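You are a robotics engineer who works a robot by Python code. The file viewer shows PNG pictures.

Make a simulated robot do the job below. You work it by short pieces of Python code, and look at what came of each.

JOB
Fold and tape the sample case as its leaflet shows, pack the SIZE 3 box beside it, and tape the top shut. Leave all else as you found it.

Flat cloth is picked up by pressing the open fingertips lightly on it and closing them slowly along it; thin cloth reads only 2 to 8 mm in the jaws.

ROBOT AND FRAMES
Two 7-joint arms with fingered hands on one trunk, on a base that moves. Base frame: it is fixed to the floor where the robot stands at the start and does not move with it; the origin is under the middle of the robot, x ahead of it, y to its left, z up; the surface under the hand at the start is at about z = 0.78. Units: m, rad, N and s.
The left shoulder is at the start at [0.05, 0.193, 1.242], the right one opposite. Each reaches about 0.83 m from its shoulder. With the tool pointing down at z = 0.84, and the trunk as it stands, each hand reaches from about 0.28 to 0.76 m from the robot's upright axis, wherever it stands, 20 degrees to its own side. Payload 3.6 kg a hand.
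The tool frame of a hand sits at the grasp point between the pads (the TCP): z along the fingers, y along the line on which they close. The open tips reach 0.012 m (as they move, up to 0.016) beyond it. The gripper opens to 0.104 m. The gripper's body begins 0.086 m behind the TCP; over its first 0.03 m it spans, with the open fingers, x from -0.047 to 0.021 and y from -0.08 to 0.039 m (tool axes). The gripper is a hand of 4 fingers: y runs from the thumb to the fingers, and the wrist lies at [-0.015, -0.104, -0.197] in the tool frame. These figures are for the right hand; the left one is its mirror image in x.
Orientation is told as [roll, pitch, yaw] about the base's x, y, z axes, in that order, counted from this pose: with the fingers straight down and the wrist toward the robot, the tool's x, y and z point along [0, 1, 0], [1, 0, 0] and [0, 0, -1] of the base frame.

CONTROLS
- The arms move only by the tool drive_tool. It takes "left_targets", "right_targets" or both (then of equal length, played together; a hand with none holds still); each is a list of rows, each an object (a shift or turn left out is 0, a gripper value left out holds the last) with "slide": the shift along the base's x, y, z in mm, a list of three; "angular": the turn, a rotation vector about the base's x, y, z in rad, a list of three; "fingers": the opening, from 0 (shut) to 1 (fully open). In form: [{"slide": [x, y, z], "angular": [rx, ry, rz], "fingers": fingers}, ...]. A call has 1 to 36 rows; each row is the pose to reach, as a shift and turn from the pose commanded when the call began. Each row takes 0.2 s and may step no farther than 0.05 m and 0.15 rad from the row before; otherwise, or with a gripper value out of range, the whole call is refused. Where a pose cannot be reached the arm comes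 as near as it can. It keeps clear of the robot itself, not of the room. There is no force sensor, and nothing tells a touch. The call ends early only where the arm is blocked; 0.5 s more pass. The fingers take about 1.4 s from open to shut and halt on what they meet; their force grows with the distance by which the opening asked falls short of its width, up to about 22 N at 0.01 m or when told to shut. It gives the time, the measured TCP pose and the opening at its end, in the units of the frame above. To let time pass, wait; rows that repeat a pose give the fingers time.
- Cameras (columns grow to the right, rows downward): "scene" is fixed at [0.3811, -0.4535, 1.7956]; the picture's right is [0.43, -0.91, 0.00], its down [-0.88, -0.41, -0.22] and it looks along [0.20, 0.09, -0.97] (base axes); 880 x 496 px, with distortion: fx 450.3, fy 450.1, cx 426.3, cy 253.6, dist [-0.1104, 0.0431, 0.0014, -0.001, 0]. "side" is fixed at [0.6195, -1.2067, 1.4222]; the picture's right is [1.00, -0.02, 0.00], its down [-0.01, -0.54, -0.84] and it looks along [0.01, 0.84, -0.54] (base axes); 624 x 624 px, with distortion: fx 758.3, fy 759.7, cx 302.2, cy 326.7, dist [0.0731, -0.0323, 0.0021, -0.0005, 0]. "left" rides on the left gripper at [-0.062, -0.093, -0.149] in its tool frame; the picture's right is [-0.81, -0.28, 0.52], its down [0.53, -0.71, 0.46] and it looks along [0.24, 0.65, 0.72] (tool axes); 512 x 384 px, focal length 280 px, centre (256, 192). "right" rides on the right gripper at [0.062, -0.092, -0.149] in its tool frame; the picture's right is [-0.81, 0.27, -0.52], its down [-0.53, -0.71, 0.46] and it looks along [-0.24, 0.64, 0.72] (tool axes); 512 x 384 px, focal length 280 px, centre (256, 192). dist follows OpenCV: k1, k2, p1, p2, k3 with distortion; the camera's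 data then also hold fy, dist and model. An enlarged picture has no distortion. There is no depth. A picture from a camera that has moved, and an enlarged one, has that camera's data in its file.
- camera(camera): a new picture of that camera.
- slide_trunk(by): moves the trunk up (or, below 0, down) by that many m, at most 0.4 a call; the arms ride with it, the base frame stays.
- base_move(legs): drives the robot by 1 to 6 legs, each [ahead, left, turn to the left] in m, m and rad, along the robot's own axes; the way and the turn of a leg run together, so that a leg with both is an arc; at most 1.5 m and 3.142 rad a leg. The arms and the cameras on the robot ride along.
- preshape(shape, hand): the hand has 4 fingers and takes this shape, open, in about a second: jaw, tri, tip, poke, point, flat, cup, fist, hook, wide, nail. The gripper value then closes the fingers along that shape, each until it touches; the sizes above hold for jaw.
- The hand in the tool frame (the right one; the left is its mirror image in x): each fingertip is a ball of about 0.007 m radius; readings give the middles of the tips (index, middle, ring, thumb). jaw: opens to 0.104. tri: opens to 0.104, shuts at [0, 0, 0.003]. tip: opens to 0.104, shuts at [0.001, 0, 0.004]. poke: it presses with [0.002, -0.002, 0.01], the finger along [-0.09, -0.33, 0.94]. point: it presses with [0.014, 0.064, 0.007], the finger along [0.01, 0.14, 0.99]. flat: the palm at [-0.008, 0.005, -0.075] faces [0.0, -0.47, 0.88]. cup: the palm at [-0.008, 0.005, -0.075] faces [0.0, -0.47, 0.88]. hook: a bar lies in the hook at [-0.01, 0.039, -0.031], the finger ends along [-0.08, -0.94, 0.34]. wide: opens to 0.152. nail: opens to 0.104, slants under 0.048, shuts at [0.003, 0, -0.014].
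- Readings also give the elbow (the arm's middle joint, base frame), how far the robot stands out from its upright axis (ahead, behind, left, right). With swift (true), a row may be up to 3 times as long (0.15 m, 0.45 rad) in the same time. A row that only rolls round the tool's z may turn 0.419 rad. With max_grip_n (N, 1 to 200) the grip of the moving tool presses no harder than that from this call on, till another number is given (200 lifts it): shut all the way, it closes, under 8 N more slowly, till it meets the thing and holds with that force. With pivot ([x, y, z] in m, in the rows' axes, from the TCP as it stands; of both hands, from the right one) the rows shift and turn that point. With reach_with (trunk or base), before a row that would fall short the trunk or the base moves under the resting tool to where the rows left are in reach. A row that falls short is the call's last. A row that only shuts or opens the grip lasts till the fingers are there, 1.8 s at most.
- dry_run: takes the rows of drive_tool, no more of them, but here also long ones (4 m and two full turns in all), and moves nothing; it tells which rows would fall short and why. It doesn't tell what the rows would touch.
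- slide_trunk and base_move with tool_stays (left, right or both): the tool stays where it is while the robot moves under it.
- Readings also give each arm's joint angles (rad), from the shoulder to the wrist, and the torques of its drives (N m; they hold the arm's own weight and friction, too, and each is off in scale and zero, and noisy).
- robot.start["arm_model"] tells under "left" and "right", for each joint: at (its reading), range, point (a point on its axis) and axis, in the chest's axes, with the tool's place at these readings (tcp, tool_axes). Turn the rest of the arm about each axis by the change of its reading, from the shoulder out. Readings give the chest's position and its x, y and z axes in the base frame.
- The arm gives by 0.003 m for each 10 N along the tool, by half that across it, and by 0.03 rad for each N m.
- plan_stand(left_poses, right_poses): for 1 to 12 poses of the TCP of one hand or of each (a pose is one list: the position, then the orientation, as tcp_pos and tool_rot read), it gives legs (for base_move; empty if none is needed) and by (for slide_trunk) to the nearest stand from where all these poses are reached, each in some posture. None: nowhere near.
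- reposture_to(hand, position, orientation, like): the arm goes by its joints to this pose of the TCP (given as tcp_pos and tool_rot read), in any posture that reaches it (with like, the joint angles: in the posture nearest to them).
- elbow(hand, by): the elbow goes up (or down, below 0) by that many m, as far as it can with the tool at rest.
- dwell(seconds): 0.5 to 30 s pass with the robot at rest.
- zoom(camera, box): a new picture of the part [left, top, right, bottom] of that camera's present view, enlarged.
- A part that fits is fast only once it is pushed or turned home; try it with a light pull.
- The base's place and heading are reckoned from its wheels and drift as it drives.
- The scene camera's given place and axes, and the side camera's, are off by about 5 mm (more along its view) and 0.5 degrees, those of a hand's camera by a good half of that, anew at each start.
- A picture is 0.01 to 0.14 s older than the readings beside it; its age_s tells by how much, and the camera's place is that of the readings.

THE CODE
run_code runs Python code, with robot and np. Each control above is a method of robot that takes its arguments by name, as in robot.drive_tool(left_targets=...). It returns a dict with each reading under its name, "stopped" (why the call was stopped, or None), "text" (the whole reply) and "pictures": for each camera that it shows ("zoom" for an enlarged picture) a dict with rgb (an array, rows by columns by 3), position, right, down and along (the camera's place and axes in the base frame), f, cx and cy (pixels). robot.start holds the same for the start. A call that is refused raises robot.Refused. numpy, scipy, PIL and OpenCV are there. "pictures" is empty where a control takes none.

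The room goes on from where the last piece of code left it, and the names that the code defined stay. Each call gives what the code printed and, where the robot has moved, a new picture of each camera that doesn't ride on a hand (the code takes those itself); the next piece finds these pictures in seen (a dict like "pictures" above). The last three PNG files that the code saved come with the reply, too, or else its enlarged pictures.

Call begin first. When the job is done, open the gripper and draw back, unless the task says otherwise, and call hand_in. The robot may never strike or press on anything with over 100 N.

Request:
begin()

```text
The code runs in /workdir/runs/start0.
t: 0.0
left_tcp_pos: [0.4727, -0.0697, 1.0829]
left_tool_rot: [0.0, 0.001, 0.002]
left_opening: 0.1035
left_shape: jaw
left_fingertips: [[-0.0064, 0.0587, 0.0035], [0.0111, 0.059, 0.0039], [0.028, 0.0597, 0.0008], [-0.0001, -0.0585, 0.0012]]
left_joint angles: [1.908, 0.216, -1.424, 1.868, 0.937, -1.731, 1.55]
left_joint torques: [19.29, -0.4, 8.1, -0.81, -0.87, -0.04, 0.02]
left_elbow: [0.3638, 0.2313, 1.237]
right_tcp_pos: [0.3182, -0.3447, 0.9692]
right_tool_rot: [-0.001, 0.0, 0.002]
right_opening: 0.1039
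right_shape: jaw
right_fingertips: [[0.0061, 0.058, 0.0031], [-0.0102, 0.0588, 0.0035], [-0.0281, 0.0584, -0.0003], [-0.0001, -0.0584, 0.0013]]
right_joint angles: [-0.508, 0.995, 0.757, 2.496, 0.901, -1.168, 0.504]
right_joint torques: [1.51, 6.17, 4.23, 2.69, -0.25, 0.61, -0.02]
right_elbow: [-0.0515, -0.4641, 1.1279]
trunk travel left (down, up): [-0.469, 0.068]
robot x, y, heading: [0.0008, 0.0027, 0.0]
stands out: [0.548, 0.26, 0.287, 0.541]
chest position: [0.0311, 0.0002, 1.2488]
chest axes: [[0.9356, 0.0, -0.353], [0.0, 1.0, 0.0], [0.353, 0.0, 0.9356]]
at 0 s; pictures: scene, side
```

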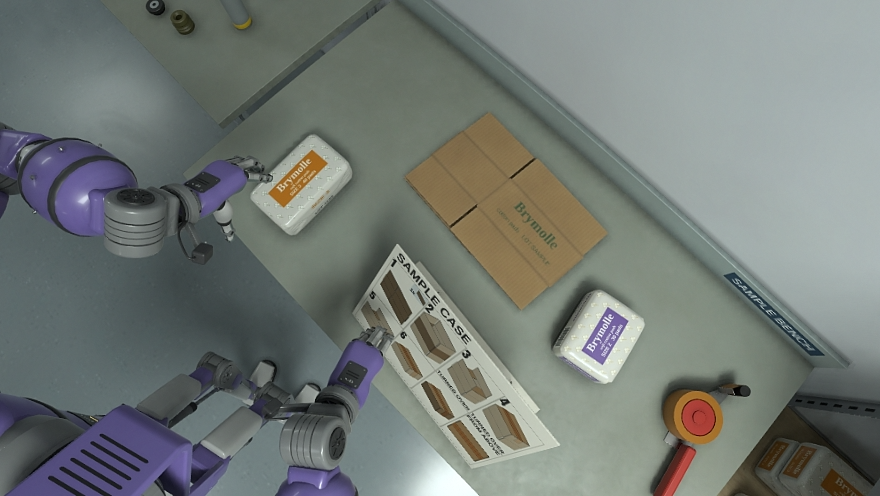

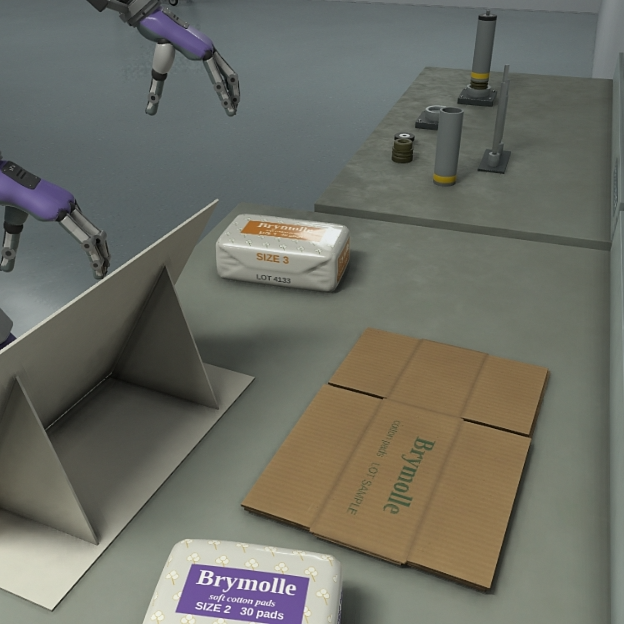

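```python
from PIL import Image
import json
def save(p,name):
    Image.fromarray(p['rgb'].astype(np.uint8)).save(name)
r=robot.zoom(camera='scene',box=[340,230,580,480]); save(r['pictures']['zoom'],'a.png'); print(r['text'])
r=robot.zoom(camera='scene',box=[600,340,800,496]); save(r['pictures']['zoom'],'b.png')
r=robot.camera(camera='right'); save(r['pictures']['right'],'c.png')
print({k:v for k,v in r['pictures']['right'].items() if k!='rgb'})
print(robot.start.keys()); print(robot.start['arm_model'])
```

```text
1.92 times; it has an f, cx and cy of its own
{'position': array([ 0.2248, -0.2827,  1.1171]), 'right': array([ 0.2764, -0.8097,  0.5177]), 'down': array([-0.7125, -0.5342, -0.4551]), 'along': array([ 0.645 , -0.243 , -0.7245]), 'f': 280.1, 'cx': 256.0, 'cy': 192.0, 'age_s': 0.037}
dict_keys(['stopped', 'text', 't', 'left_tcp_pos', 'left_tool_rot', 'left_opening', 'left_shape', 'left_fingertips', 'left_joint angles', 'left_joint torques', 'left_elbow', 'right_tcp_pos', 'right_tool_rot', 'right_opening', 'right_shape', 'right_fingertips', 'right_joint angles', 'right_joint torques', 'right_elbow', 'trunk travel left (down, up)', 'robot x, y, heading', 'stands out', 'chest position', 'chest axes', 'pictures', 'arm_model'])
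{'left': {'at': [1.90799, 0.21694, -1.42471, 1.86698, 0.93811, -1.73206, 1.5495], 'range': [[-1.15192, 2.96706], [-0.40143, 2.56563], [-2.56563, 2.56563], [0.03491, 2.51327], [-2.86234, 2.86234], [-2.00713, 2.00713], [-3.00197, 3.00197]], 'point': [[0.02, 0.1246, 0.0], [0.02, 0.1926, 0.0], [0.1063, 0.2128, 0.0302], [0.312, 0.2316, 0.1069], [0.3276, 0.1384, 0.1273], [0.3036, -0.0549, 0.1477], [0.35, -0.0548, 0.1183]], 'axis': [[0.0, -1.0, 0.0], [-0.3309, 0.0, 0.9437], [-0.9215, -0.2152, -0.3232], [0.3569, -0.1421, -0.9233], [0.1229, 0.9869, -0.1044], [-0.5357, -0.0226, -0.8441], [-0.8443, -0.0009, 0.5358]], 'slides': [False, False, False, False, False, False, False], 'tcp': [0.4708, -0.0697, -0.0002], 'tool_axes': [[-0.0014, 1.0, -0.0006], [0.9361, 0.0015, 0.3518], [0.3518, -0.0001, -0.9361]]}, 'right': {'at': [-0.50702, 0.99554, 0.75765, 2.49634, 0.90007, -1.16815, 0.50353], 'range': [[-1.15192, 2.96706], [-0.40143, 2.56563], [-2.56563, 2.56563], [0.03491, 2.51327], [-2.86234, 2.86234], [-2.00713, 2.00713], [-3.00197, 3.00197]], 'point': [[0.02, -0.1246, 0.0], [0.02, -0.1926, 0.0], [-0.0047, -0.2711, -0.0445], [-0.0358, -0.4653, -0.144], [0.0511, -0.4477, -0.1054], [0.2002, -0.3604, -0.0132], [0.2467, -0.3604, -0.0426]], 'axis': [[0.0, -1.0, 0.0], [-0.8742, 0.0, 0.4856], [-0.2642, -0.839, -0.4756], [-0.3047, -0.3952, 0.8666], [0.7614, 0.4455, 0.4709], [0.2588, -0.875, 0.4092], [0.8452, 0.0001, -0.5344]], 'slides': [False, False, False, False, False, False, False], 'tcp': [0.3676, -0.3455, -0.1608], 'tool_axes': [[-0.0011, 1.0, -0.0016], [0.9355, 0.0015, 0.3534], [0.3534, -0.0011, -0.9355]]}}
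at 0 s; pictures: a.png, b.png, c.png
```

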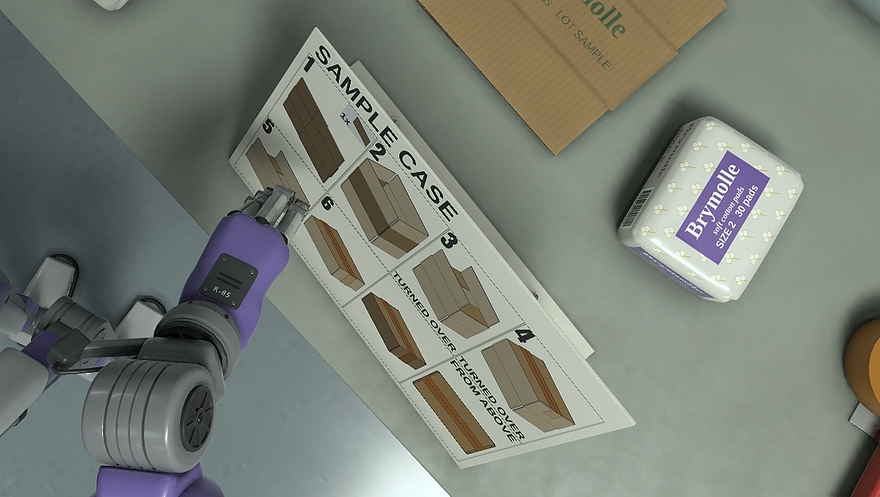

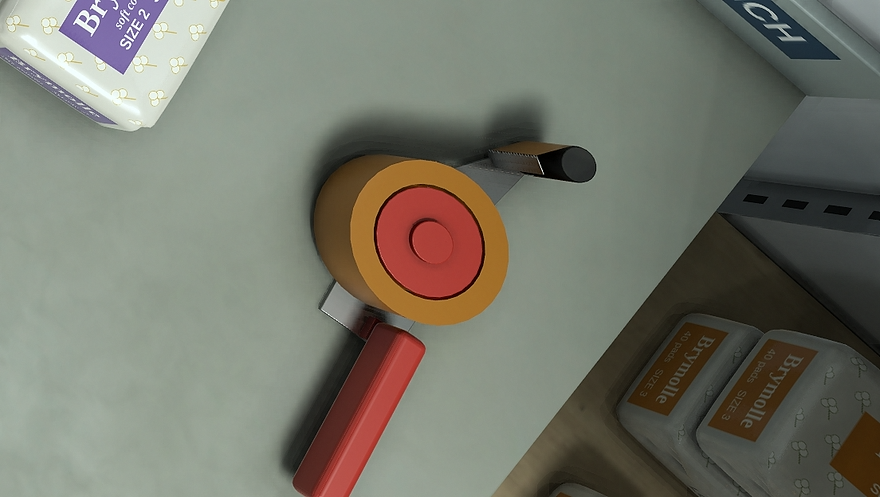

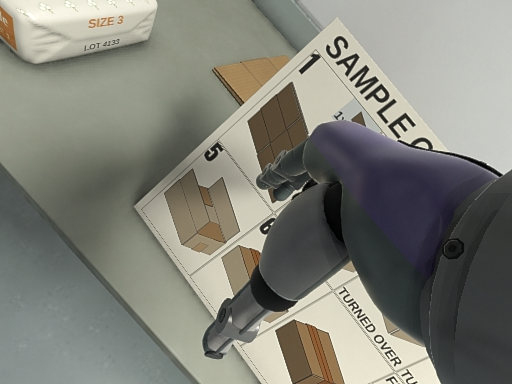

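```python
import cv2, time
from scipy.spatial.transform import Rotation as Rot, Slerp
R0=np.array([[0,1,0],[1,0,0],[0,0,-1.]])
def rpy2R(a): return Rot.from_euler('xyz',a).as_matrix()@R0
def R2rpy(R): return Rot.from_matrix(R@R0.T).as_euler('xyz')
S=dict(robot.start)
CMD={h:[np.array(S[h+'_tcp_pos']),rpy2R(S[h+'_tool_rot'])] for h in('left','right')}
def upd(r):
    for k,v in r.items():
        if k!='pictures': S[k]=v
    return r
def pose(h): return np.array(S[h+'_tcp_pos']),rpy2R(S[h+'_tool_rot'])
def st(*hs):
    for h in (hs or ('left','right')):
        print(h,S[h+'_tcp_pos'],S[h+'_tool_rot'],'open',S[h+'_opening'],'q',S[h+'_joint angles'],'el',S[h+'_elbow'])
    print('t',S['t'],'stopped',S.get('stopped'),'base',S['robot x, y, heading'],'chest',S['chest position'])
print({k:v for k,v in robot.start['pictures']['scene'].items() if k!='rgb'})
print({k:v for k,v in robot.start['pictures']['side'].items() if k!='rgb'})
r=upd(robot.drive_tool(right_targets=[{'slide':[-30*i/6,-200*i/6,80*i/6]} for i in range(1,7)]))
print(r['text'])
r=robot.camera(camera='right'); save(r['pictures']['right'],'c.png')
r=robot.zoom(camera='scene',box=[340,230,580,480]); save(r['pictures']['zoom'],'a.png'); print({k:v for k,v in r['pictures']['zoom'].items() if k!='rgb'})
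```

```text
{'position': array([ 0.3811, -0.4535,  1.7956]), 'right': array([ 0.4254, -0.905 ,  0.    ]), 'down': array([-0.8824, -0.4147, -0.2222]), 'along': array([ 0.2011,  0.0945, -0.975 ]), 'f': 450.3, 'cx': 426.3, 'cy': 253.6, 'fy': 450.1, 'dist': array([-0.1104,  0.0431,  0.0014, -0.001 ,  0.    ]), 'model': 'radial', 'age_s': 0.027}
{'position': array([ 0.6195, -1.2067,  1.4222]), 'right': array([ 0.9999, -0.0172,  0.    ]), 'down': array([-0.0093, -0.5428, -0.8398]), 'along': array([ 0.0145,  0.8397, -0.5429]), 'f': 758.3, 'cx': 302.2, 'cy': 326.7, 'fy': 759.7, 'dist': array([ 0.0731, -0.0323,  0.0021, -0.0005,  0.    ]), 'model': 'radial', 'age_s': 0.031}
t: 1.7
left_tcp_pos: [0.4727, -0.0697, 1.0824]
left_tool_rot: [0.0, 0.001, 0.002]
left_opening: 0.1035
left_shape: jaw
left_fingertips: [[-0.0064, 0.0587, 0.0035], [0.0111, 0.059, 0.0039], [0.028, 0.0597, 0.0008], [-0.0001, -0.0585, 0.0012]]
left_joint angles: [1.899, 0.218, -1.431, 1.864, 0.934, -1.724, 1.55]
left_joint torques: [19.98, -0.16, 8.44, -0.38, -0.83, -0.13, 0.03]
left_elbow: [0.3623, 0.2335, 1.2416]
right_tcp_pos: [0.2887, -0.5442, 1.0486]
right_tool_rot: [0.003, -0.002, 0.003]
right_opening: 0.1035
right_shape: jaw
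right_fingertips: [[0.0061, 0.058, 0.0031], [-0.0102, 0.0588, 0.0035], [-0.0281, 0.0584, -0.0003], [-0.0001, -0.0584, 0.0013]]
right_joint angles: [-0.545, 0.958, 1.3, 1.927, 1.471, -1.342, -0.244]
right_joint torques: [0.59, 8.74, 5.77, 2.04, 0.15, 0.62, 0.06]
right_elbow: [-0.0709, -0.4645, 1.1403]
right joints allow a turn about the tool's z of: [1.92, -2.793]
trunk travel left (down, up): [-0.469, 0.068]
robot x, y, heading: [0.0008, 0.0027, 0.0]
stands out: [0.548, 0.26, 0.287, 0.611]
chest position: [0.0309, 0.0004, 1.2521]
chest axes: [[0.9377, 0.0, -0.3473], [0.0, 1.0, 0.0], [0.3473, 0.0, 0.9377]]
{'position': array([ 0.3811, -0.4535,  1.7956]), 'right': array([ 0.4254, -0.905 ,  0.    ]), 'down': array([-0.8824, -0.4147, -0.2222]), 'along': array([ 0.2011,  0.0945, -0.975 ]), 'f': 865.4, 'cx': 371.6, 'cy': 46.1, 'age_s': 0.028}
at 2 s; pictures: scene, side, c.png, a.png
```

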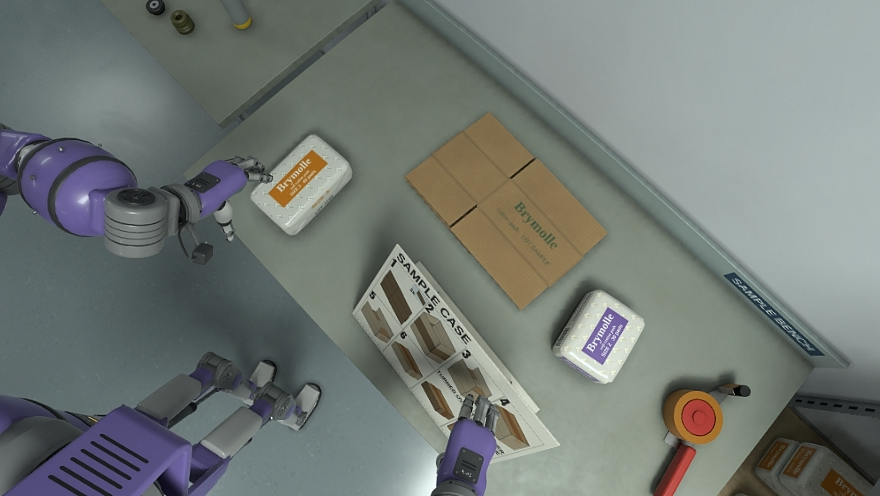

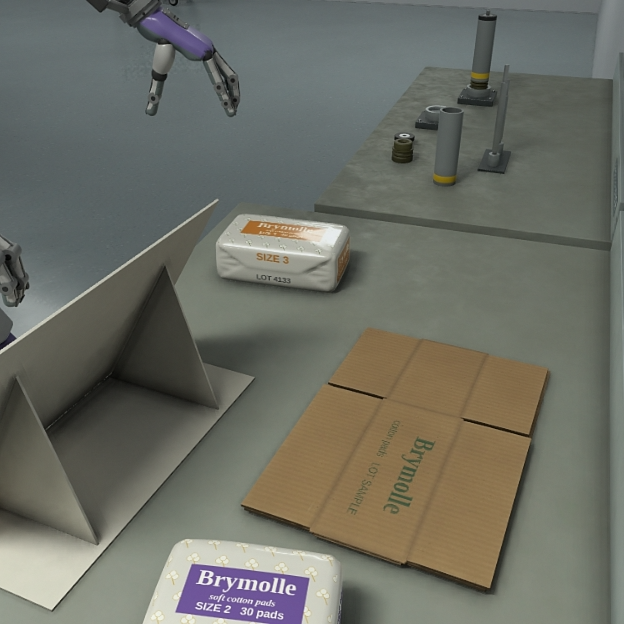

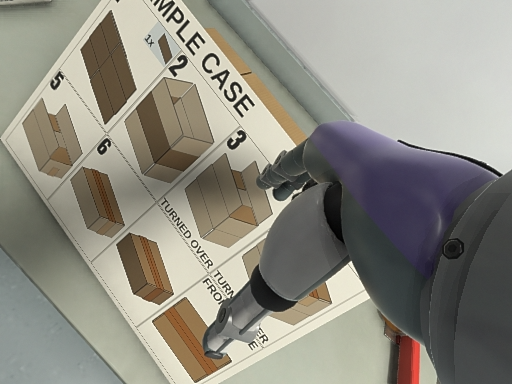

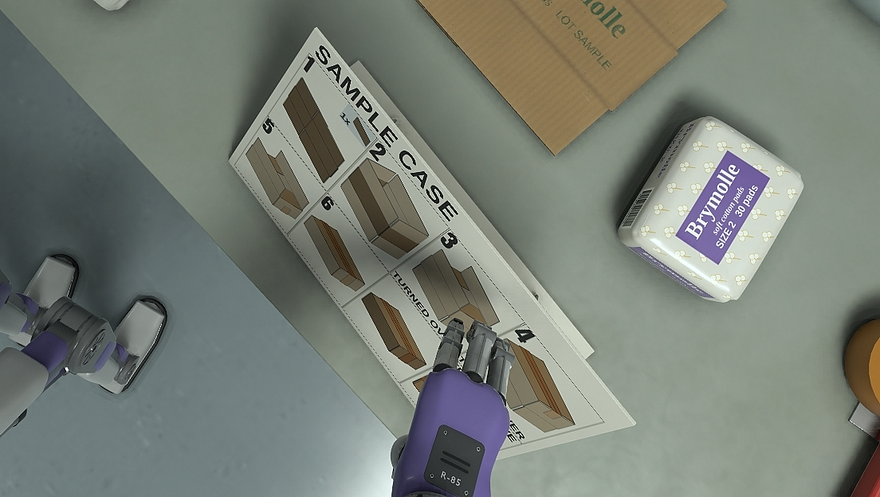

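```python
def ray(p,u,v):
    fy=p.get('fy',p['f'])
    if 'dist' in p:
        K=np.array([[p['f'],0,p['cx']],[0,fy,p['cy']],[0,0,1]])
        x,y=cv2.undistortPointsIter(np.array([[[u,v]]],float),K,np.array(p['dist']),None,None,(3,50,1e-9))[0,0]
    else: x,y=(u-p['cx'])/p['f'],(v-p['cy'])/fy
    d=p['right']*x+p['down']*y+p['along']; return np.array(p['position']),d/np.linalg.norm(d)
def onz(p,u,v,z):
    o,d=ray(p,u,v); return o+d*(z-o[2])/d[2]
def proj(p,X):
    X=np.asarray(X,float); D=X-p['position']
    z=D@p['along']; x=D@p['right']/z; y=D@p['down']/z
    if 'dist' in p:
        k1,k2,p1,p2,k3=p['dist']; r2=x*x+y*y; c=1+k1*r2+k2*r2*r2+k3*r2**3
        x,y=x*c+2*p1*x*y+p2*(r2+2*x*x), y*c+p1*(r2+2*y*y)+2*p2*x*y
    return np.stack([p['f']*x+p['cx'],p.get('fy',p['f'])*y+p['cy']],-1)
def tri(*obs):
    A=np.zeros((3,3));b=np.zeros(3);L=[]
    for p,u,v in obs:
        o,d=ray(p,u,v);M=np.eye(3)-np.outer(d,d);A+=M;b+=M@o;L.append((o,M))
    X=np.linalg.solve(A,b); return X,[round(float(np.linalg.norm(M@(X-o))),4) for o,M in L]
def warp(p,O,ex,ey,w,h,s):
    uu,vv=np.meshgrid(np.arange(w),np.arange(h))
    X=np.array(O)+uu[...,None]*s*np.array(ex)+vv[...,None]*s*np.array(ey)
    m=proj(p,X).astype(np.float32)
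    return cv2.remap(p['rgb'].astype(np.uint8),m[...,0],m[...,1],cv2.INTER_CUBIC)
def cam(c): return robot.camera(camera=c)['pictures'][c]
def zoom(c,box): return robot.zoom(camera=c,box=[int(b) for b in box])['pictures']['zoom']
np.set_printoptions(precision=4,suppress=True)
sc=seen['scene'];sd=seen['side']
print('TL',tri((sc,397,244),(sd,218,199)))
print('case corners',tri((sc,489,112),(sd,549,368)),tri((sc,405,177),(sd,367,327)),tri((sc,521,309),(sd,241,504)),tri((sc,608,233),(sd,491,589)))
r=upd(robot.drive_tool(right_targets=[{'slide':[-30*i/4,-110*i/4,0*i/4]} for i in range(1,5)]))
c=cam('right'); save(c,'c.png')
z1=zoom('right',[0,0,280,210]); save(z1,'a.png')
z2=zoom('right',[0,170,280,380]); save(z2,'b.png')
```

```text
TL (array([ 0.5302, -0.3277,  1.0433]), [0.0001, 0.0001])
case corners (array([ 0.982 , -0.3438,  0.7925]), [0.0013, 0.0013]) (array([ 0.7366, -0.2299,  0.7894]), [0.0007, 0.0007]) (array([ 0.5621, -0.6013,  0.7977]), [0.0001, 0.0001]) (array([ 0.8117, -0.7197,  0.8017]), [0.0004, 0.0004])
at 3 s; pictures: scene, side, c.png, a.png, b.png
```

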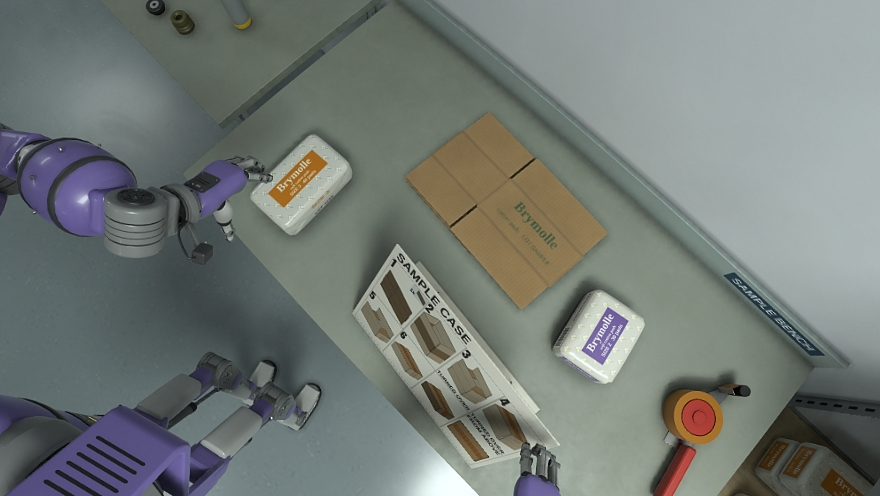

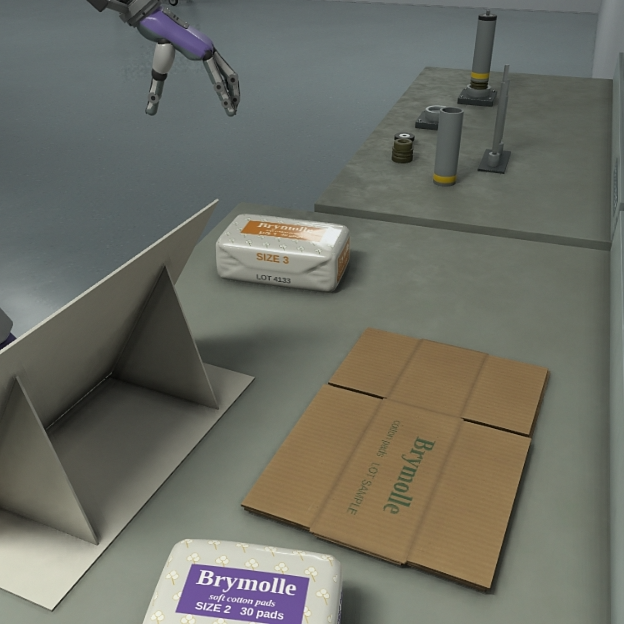

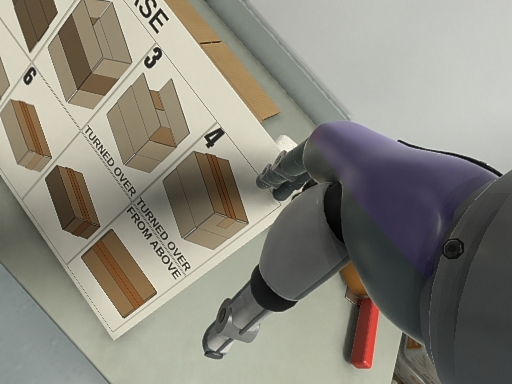

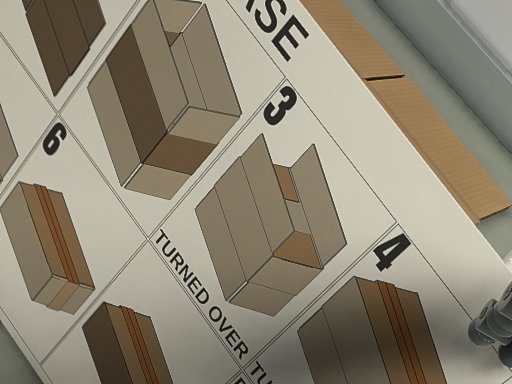

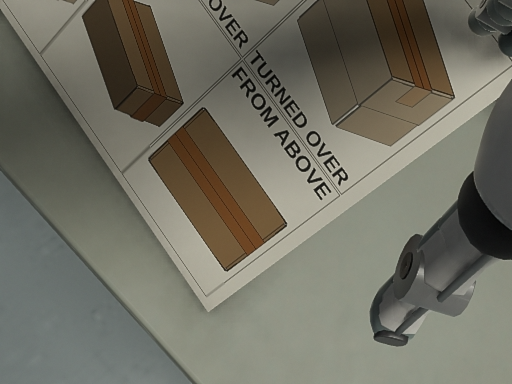

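```python
sc=seen['scene']
TL=np.array([0.5302,-0.3277,1.0433])
TR=onz(sc,560,447,1.0433); BL=onz(sc,353,314,0.79); BR=onz(sc,472,468,0.79)
print(TR,BL,BR,np.linalg.norm(TR-TL),np.linalg.norm(BR-BL),np.linalg.norm(BL-TL))
ex=(TR-TL)/np.linalg.norm(TR-TL); ey=(BL-TL); ey-=ex*(ey@ex); ey/=np.linalg.norm(ey)
def mosaic(c,boxes,O,ex,ey,w,h,s):
    out=np.zeros((h,w,3),np.uint8)
    for b in boxes:
        z=zoom(c,b); im=warp(z,O,ex,ey,w,h,s); 
        z2=dict(z); z2['rgb']=np.full_like(z['rgb'],255); m=warp(z2,O,ex,ey,w,h,s).min(-1)>250
        m=cv2.erode(m.astype(np.uint8),np.ones((5,5)))>0
        out[m]=im[m]
    return out
boxes=[[x,y,x+146,y+82] for y in range(235,470,70) for x in (340,440)]
im=mosaic('scene',boxes,TL-0.01*ex-0.01*ey,ex,ey,1500,1000,0.00032); Image.fromarray(im).save('a.png')
```

```text
[ 0.3401 -0.7095  1.0433] [ 0.3938 -0.2668  0.79  ] [ 0.2096 -0.641   0.79  ] 0.4265079370084069 0.41703757251081175 0.2940383036404841
Traceback (most recent call last):
  File "code4", line 16, in <module>
    im=mosaic('scene',boxes,TL-0.01*ex-0.01*ey,ex,ey,1500,1000,0.00032); Image.fromarray(im).save('a.png')
  File "code4", line 10, in mosaic
    z=zoom(c,b); im=warp(z,O,ex,ey,w,h,s);
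  File "code3", line 29, in zoom
    def zoom(c,box): return robot.zoom(camera=c,box=[int(b) for b in box])['pictures']['zoom']
                            ~~~~~~~~~~^^^^^^^^^^^^^^^^^^^^^^^^^^^^^^^^^^^^
Refused: 527 is not a number from 0 to 496
at 3 s; pictures: 017_zoom.png, 018_zoom.png, 019_zoom.png
```

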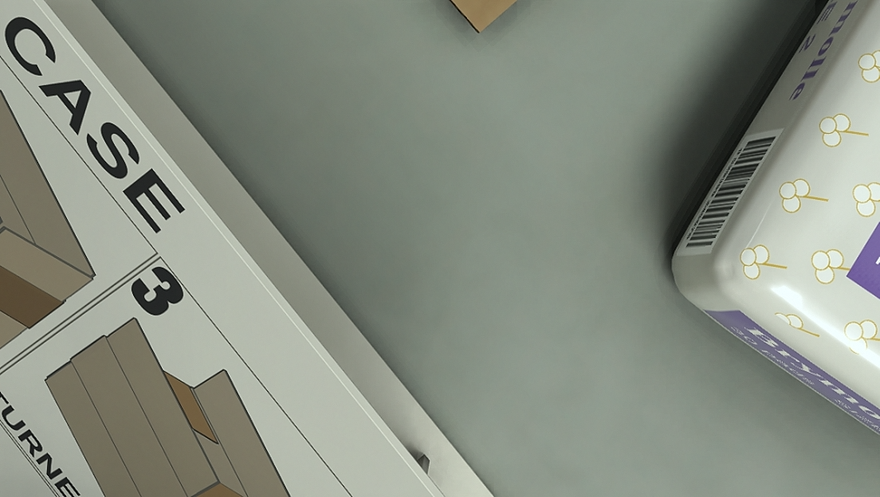

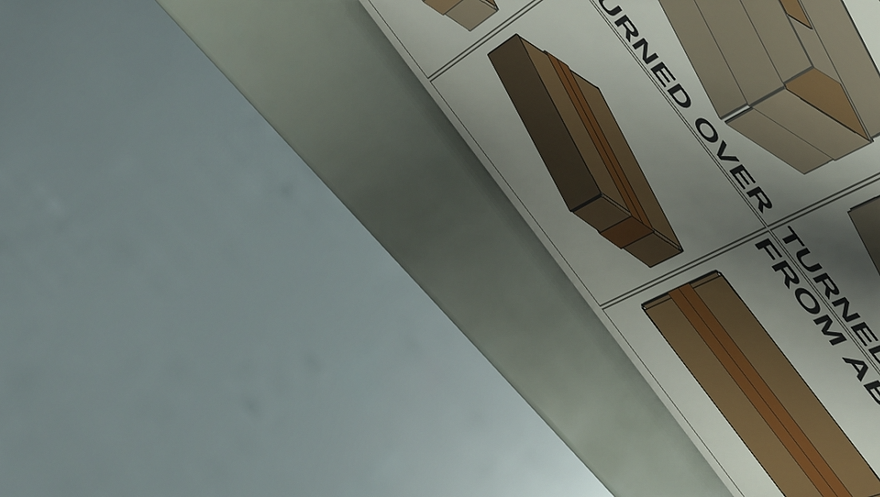

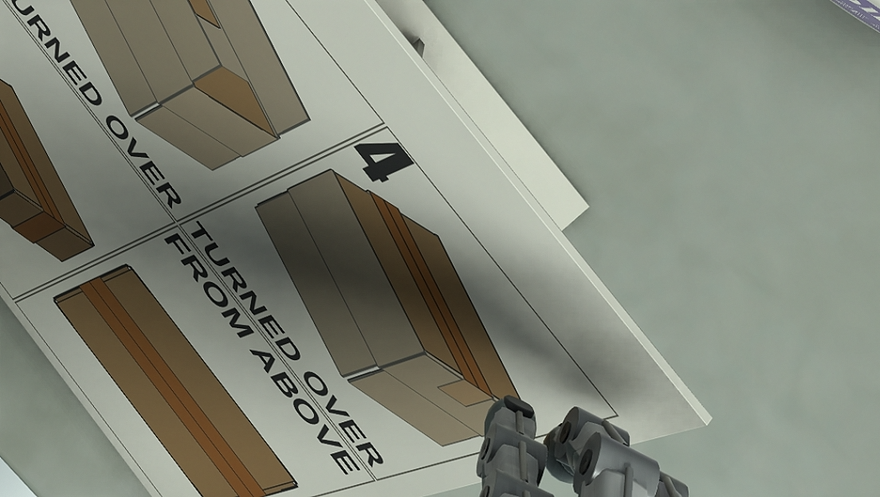

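```python
boxes=[[x,y,x+146,y+82] for y in (235,295,355,410) for x in (340,440)]
im=mosaic('scene',boxes,TL-0.01*ex-0.01*ey,ex,ey,1500,1000,0.00031); Image.fromarray(im).save('a.png')
im=mosaic('scene',[[390,100,620,230],[390,190,620,320]],[1.05,-0.18,0.795],[0,-1,0],[-1,0,0],1200,1100,0.0005); Image.fromarray(im).save('b.png')
z=zoom('side',[230,310,570,610]); save(z,'c.png')
```

```text
at 3 s; pictures: a.png, b.png, c.png
```

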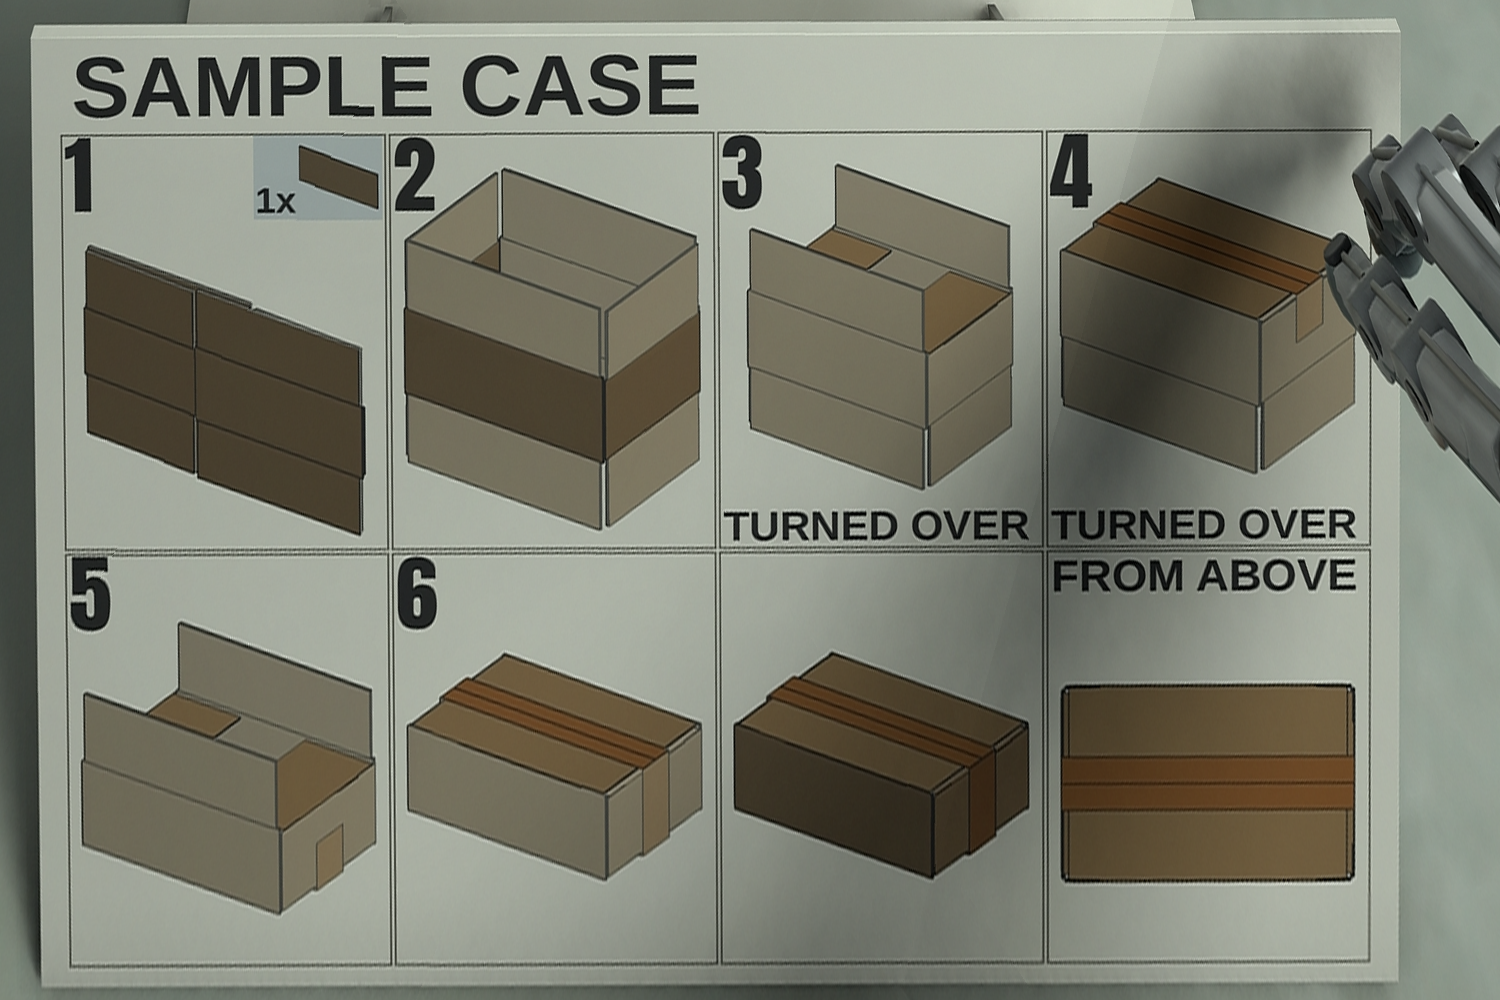

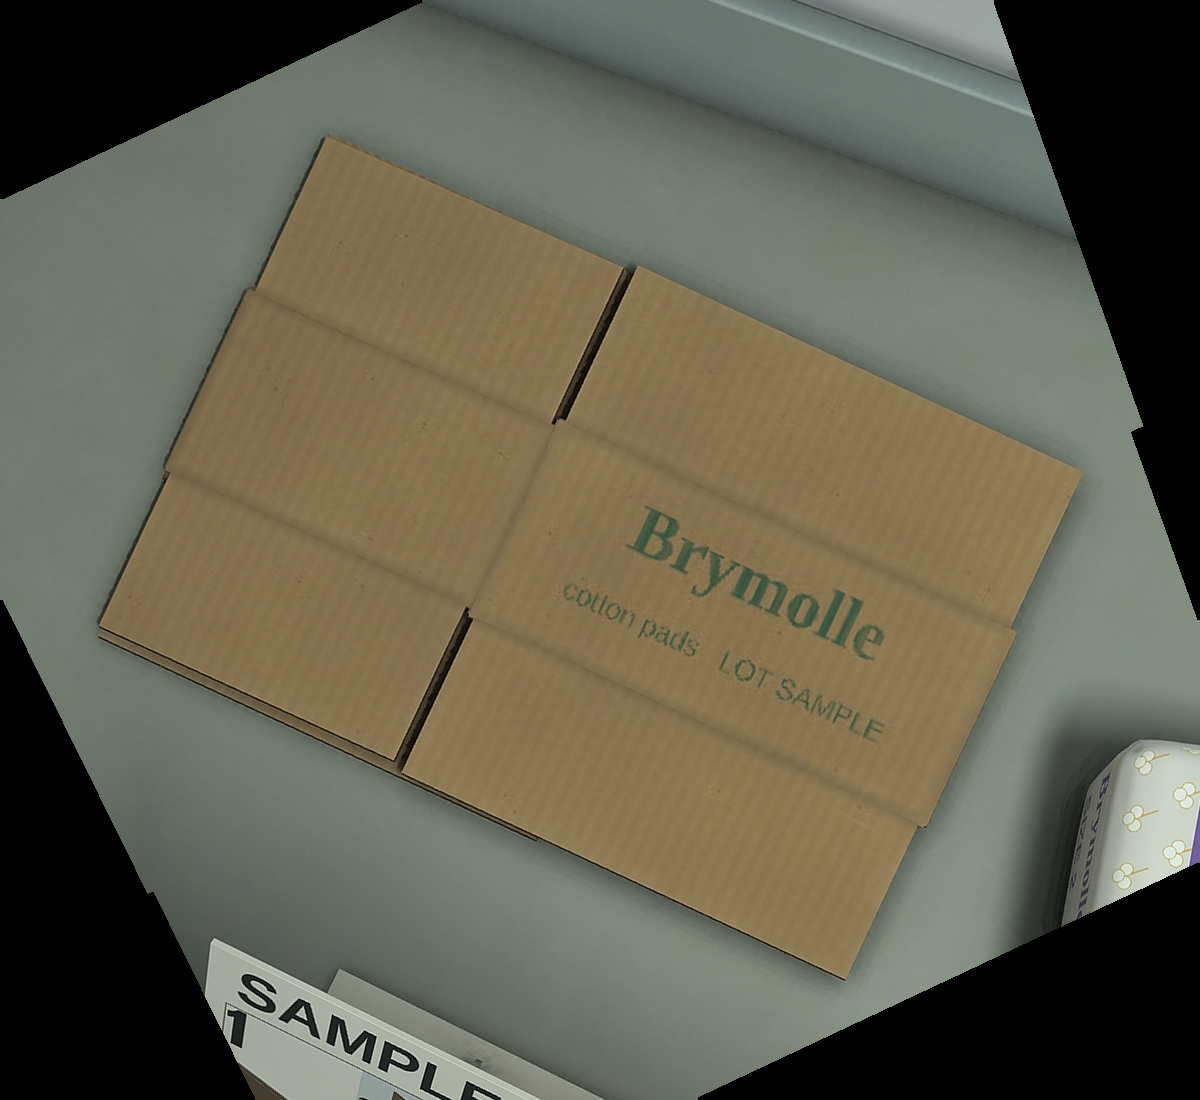

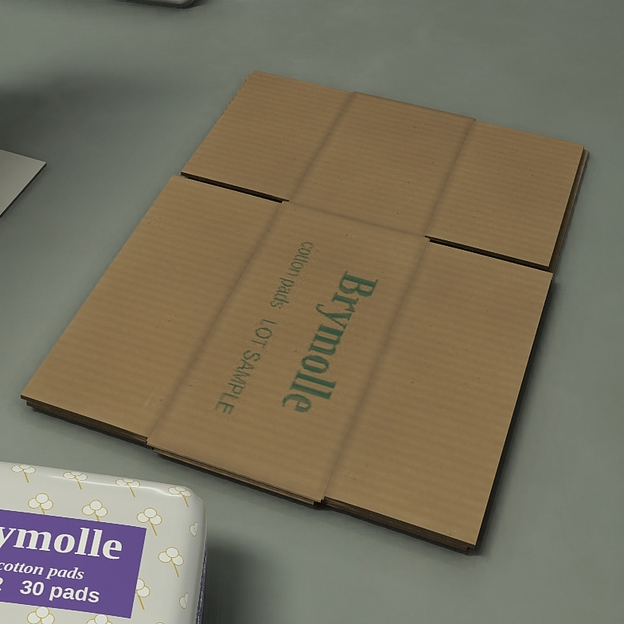

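```python
sc=cam('scene')
for n,(u,v) in dict(e1=(187,173),e2=(479,496),b1=(397,3),b2=(812,366),l1=(232,128),r1=(717,496)).items(): print(n,onz(sc,u,v,0.78))
a=onz(sc,187,173,0.78);b=onz(sc,479,496,0.78); d=a-b; TH=np.arctan2(d[1],d[0])-np.pi/2; print(np.degrees(TH))
U=np.array([np.cos(TH),np.sin(TH),0]);V=np.array([-np.sin(TH),np.cos(TH),0]);Z=np.array([0,0,1.])
def grid(im,O,s,step=0.05):
    # O=(u_top,v_left)
    h,w=im.shape[:2]; im=im.copy()
    for u in np.arange(np.ceil((O[0]-h*s)/step),O[0]/step+1e-6)*step:
        y=int(round((O[0]-u)/s)); ov=im.copy(); cv2.line(ov,(0,y),(w,y),(255,255,0),1); im=cv2.addWeighted(ov,.35,im,.65,0); cv2.putText(im,'%.2f'%u,(2,y-2),0,0.4,(255,255,0),1)
    for v in np.arange(np.ceil((O[1]-w*s)/step),O[1]/step+1e-6)*step:
        x=int(round((O[1]-v)/s)); ov=im.copy(); cv2.line(ov,(x,0),(x,h),(255,255,0),1); im=cv2.addWeighted(ov,.35,im,.65,0); cv2.putText(im,'%.2f'%v,(x+2,12),0,0.4,(255,255,0),1)
    return im
im=warp(sc,1.25*U+0.8*V+0.78*Z,-V,-U,1700,1000,0.0011); Image.fromarray(grid(im,(1.25,0.8),0.0011,0.1)).save('a.png')
save(zoom('scene',[650,370,770,440]),'b.png')
save(zoom('scene',[630,420,760,496]),'c.png')
```

```text
e1 [0.524  0.2727 0.78  ]
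e2 [ 0.1621 -0.68    0.78  ]
b1 [1.1984 0.0194 0.78  ]
b2 [ 0.7316 -1.285   0.78  ]
l1 [0.6776 0.2319 0.78  ]
r1 [ 0.371  -1.1588  0.78  ]
-20.80140350843854
at 3 s; pictures: a.png, b.png, c.png
```

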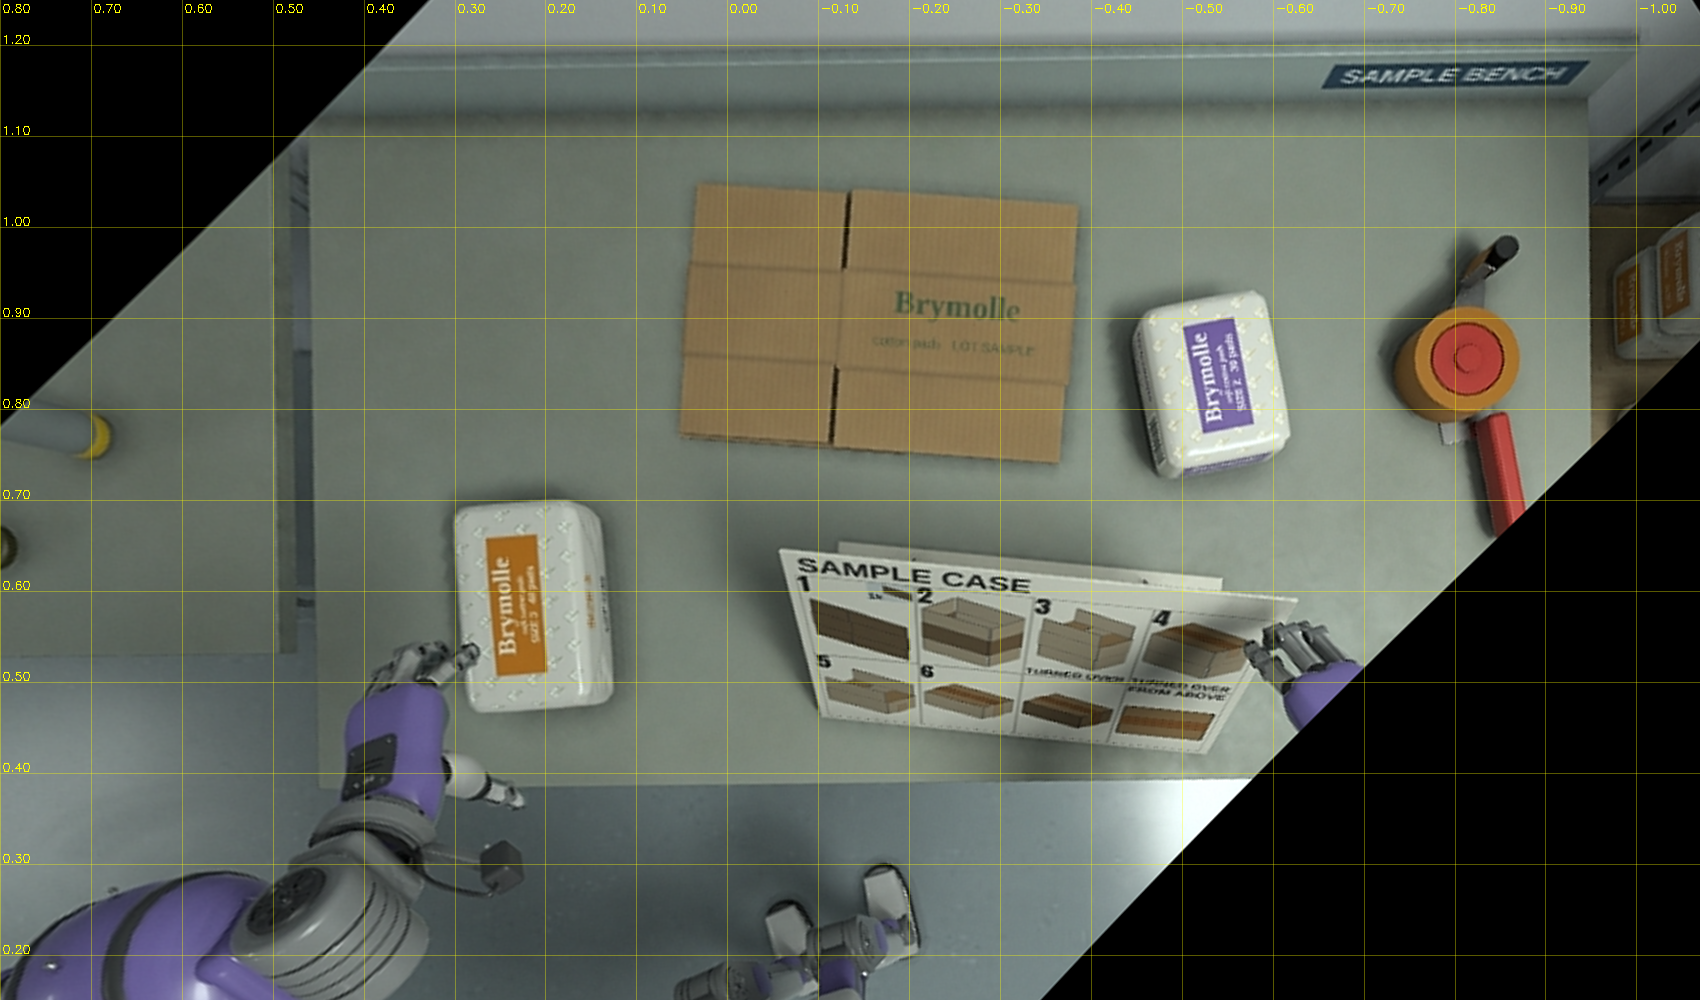

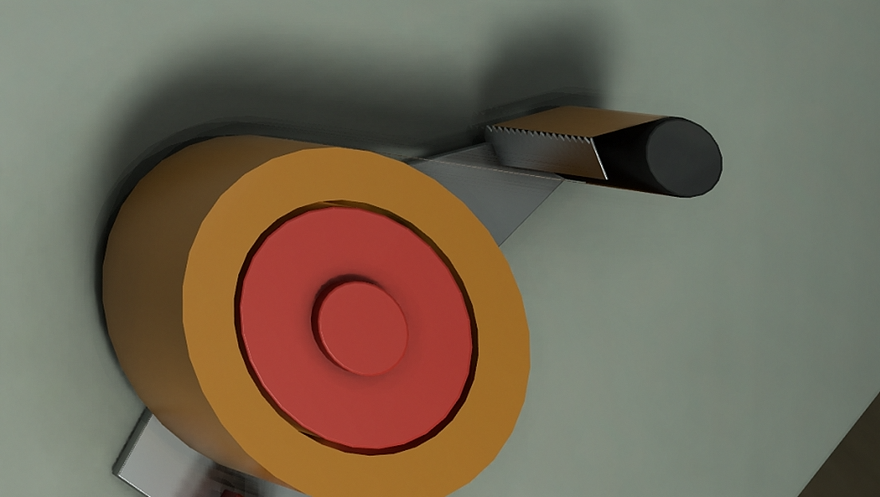

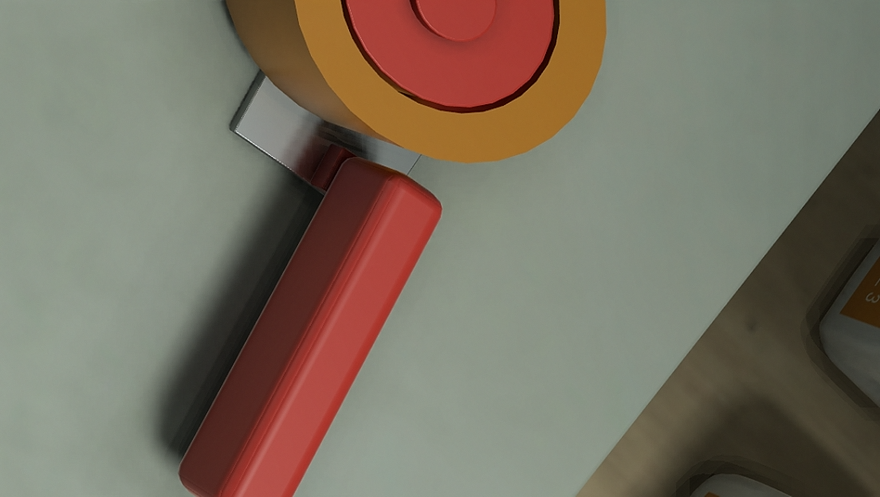

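```python
TH=np.radians(-20.0)
U=np.array([np.cos(TH),np.sin(TH),0]);V=np.array([-np.sin(TH),np.cos(TH),0])
RB=np.stack([U,V,Z],1)   # bench->world
def W(p): return RB@np.asarray(p,float)
def B(p): return RB.T@np.asarray(p,float)
def Rx(a): return Rot.from_euler('x',a,degrees=True).as_matrix()
def Ry(a): return Rot.from_euler('y',a,degrees=True).as_matrix()
def Rz(a): return Rot.from_euler('z',a,degrees=True).as_matrix()
def sync(*hs):
    for h in (hs or ('left','right')): CMD[h]=list(pose(h))
sync()
GR={'left':1.0,'right':1.0}
def mkrows(h,path):
    p0,Rc=CMD[h]; rows=[]
    for p,R,g in path:
        row={'slide':[float(x) for x in (p-p0)*1000],'angular':[float(x) for x in Rot.from_matrix(R@Rc.T).as_rotvec()]}
        if g is not None: row['fingers']=float(np.clip(g,0,1))
        rows.append(row)
    return rows
def nsteps(a,b,v,w):
    return max(1,int(np.ceil(np.linalg.norm(b[0]-a[0])/v-1e-6)),int(np.ceil(Rot.from_matrix(b[1]@a[1].T).magnitude()/w-1e-6)))
def interp(a,b,n,g=None):
    rv=Rot.from_matrix(b[1]@a[1].T).as_rotvec()
    return [(a[0]+(b[0]-a[0])*i/n,Rot.from_rotvec(rv*i/n).as_matrix()@a[1],g) for i in range(1,n+1)]
def play(paths,**kw):
    # paths: {hand:[(p,R,g)]} in odometry-world coordinates
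    n=max(len(p) for p in paths.values())
    paths={h:list(p)+[p[-1]]*(n-len(p)) for h,p in paths.items()}
    for i in range(0,n,36):
        args={h+'_targets':mkrows(h,p[i:i+36]) for h,p in paths.items()}
        r=upd(robot.drive_tool(**args,**kw))
        if r['stopped']:
            print('STOPPED:',r['stopped']); sync(*paths.keys()); return False
        for h,p in paths.items():
            q=p[i:i+36][-1]; CMD[h]=[q[0],q[1]]
        extra=[l for l in r['text'].split('\n') if not any(l.startswith(k) for k in('t:','left_','right_','trunk travel','robot x','stands','chest','left joints allow','right joints allow'))]
        if extra: print('NOTE',extra)
    return True
# robot.plan_stand / dry_run test
pT=np.array([0.33,-0.88,1.05]); RT=Rz(-35)@R0
print(robot.dry_run(right_targets=mkrows('right',[(pT,RT,None)]))['text'])
```

```text
right hand would fall short: row 1 (row 1: the arm is stretched; short by 0.081 m and 0.209 rad; no clear posture reaches the last pose from here; it does with the base 0.0 m ahead and -0.2 to the left; with reach_with the robot looks for a place from which the rows are in reach)
right fingertips at the last pose, as now bent (base frame): [[0.381, -0.909, 1.045], [0.372, -0.923, 1.044], [0.362, -0.937, 1.048], [0.282, -0.846, 1.047]]
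at 3 s; pictures: scene, side
```

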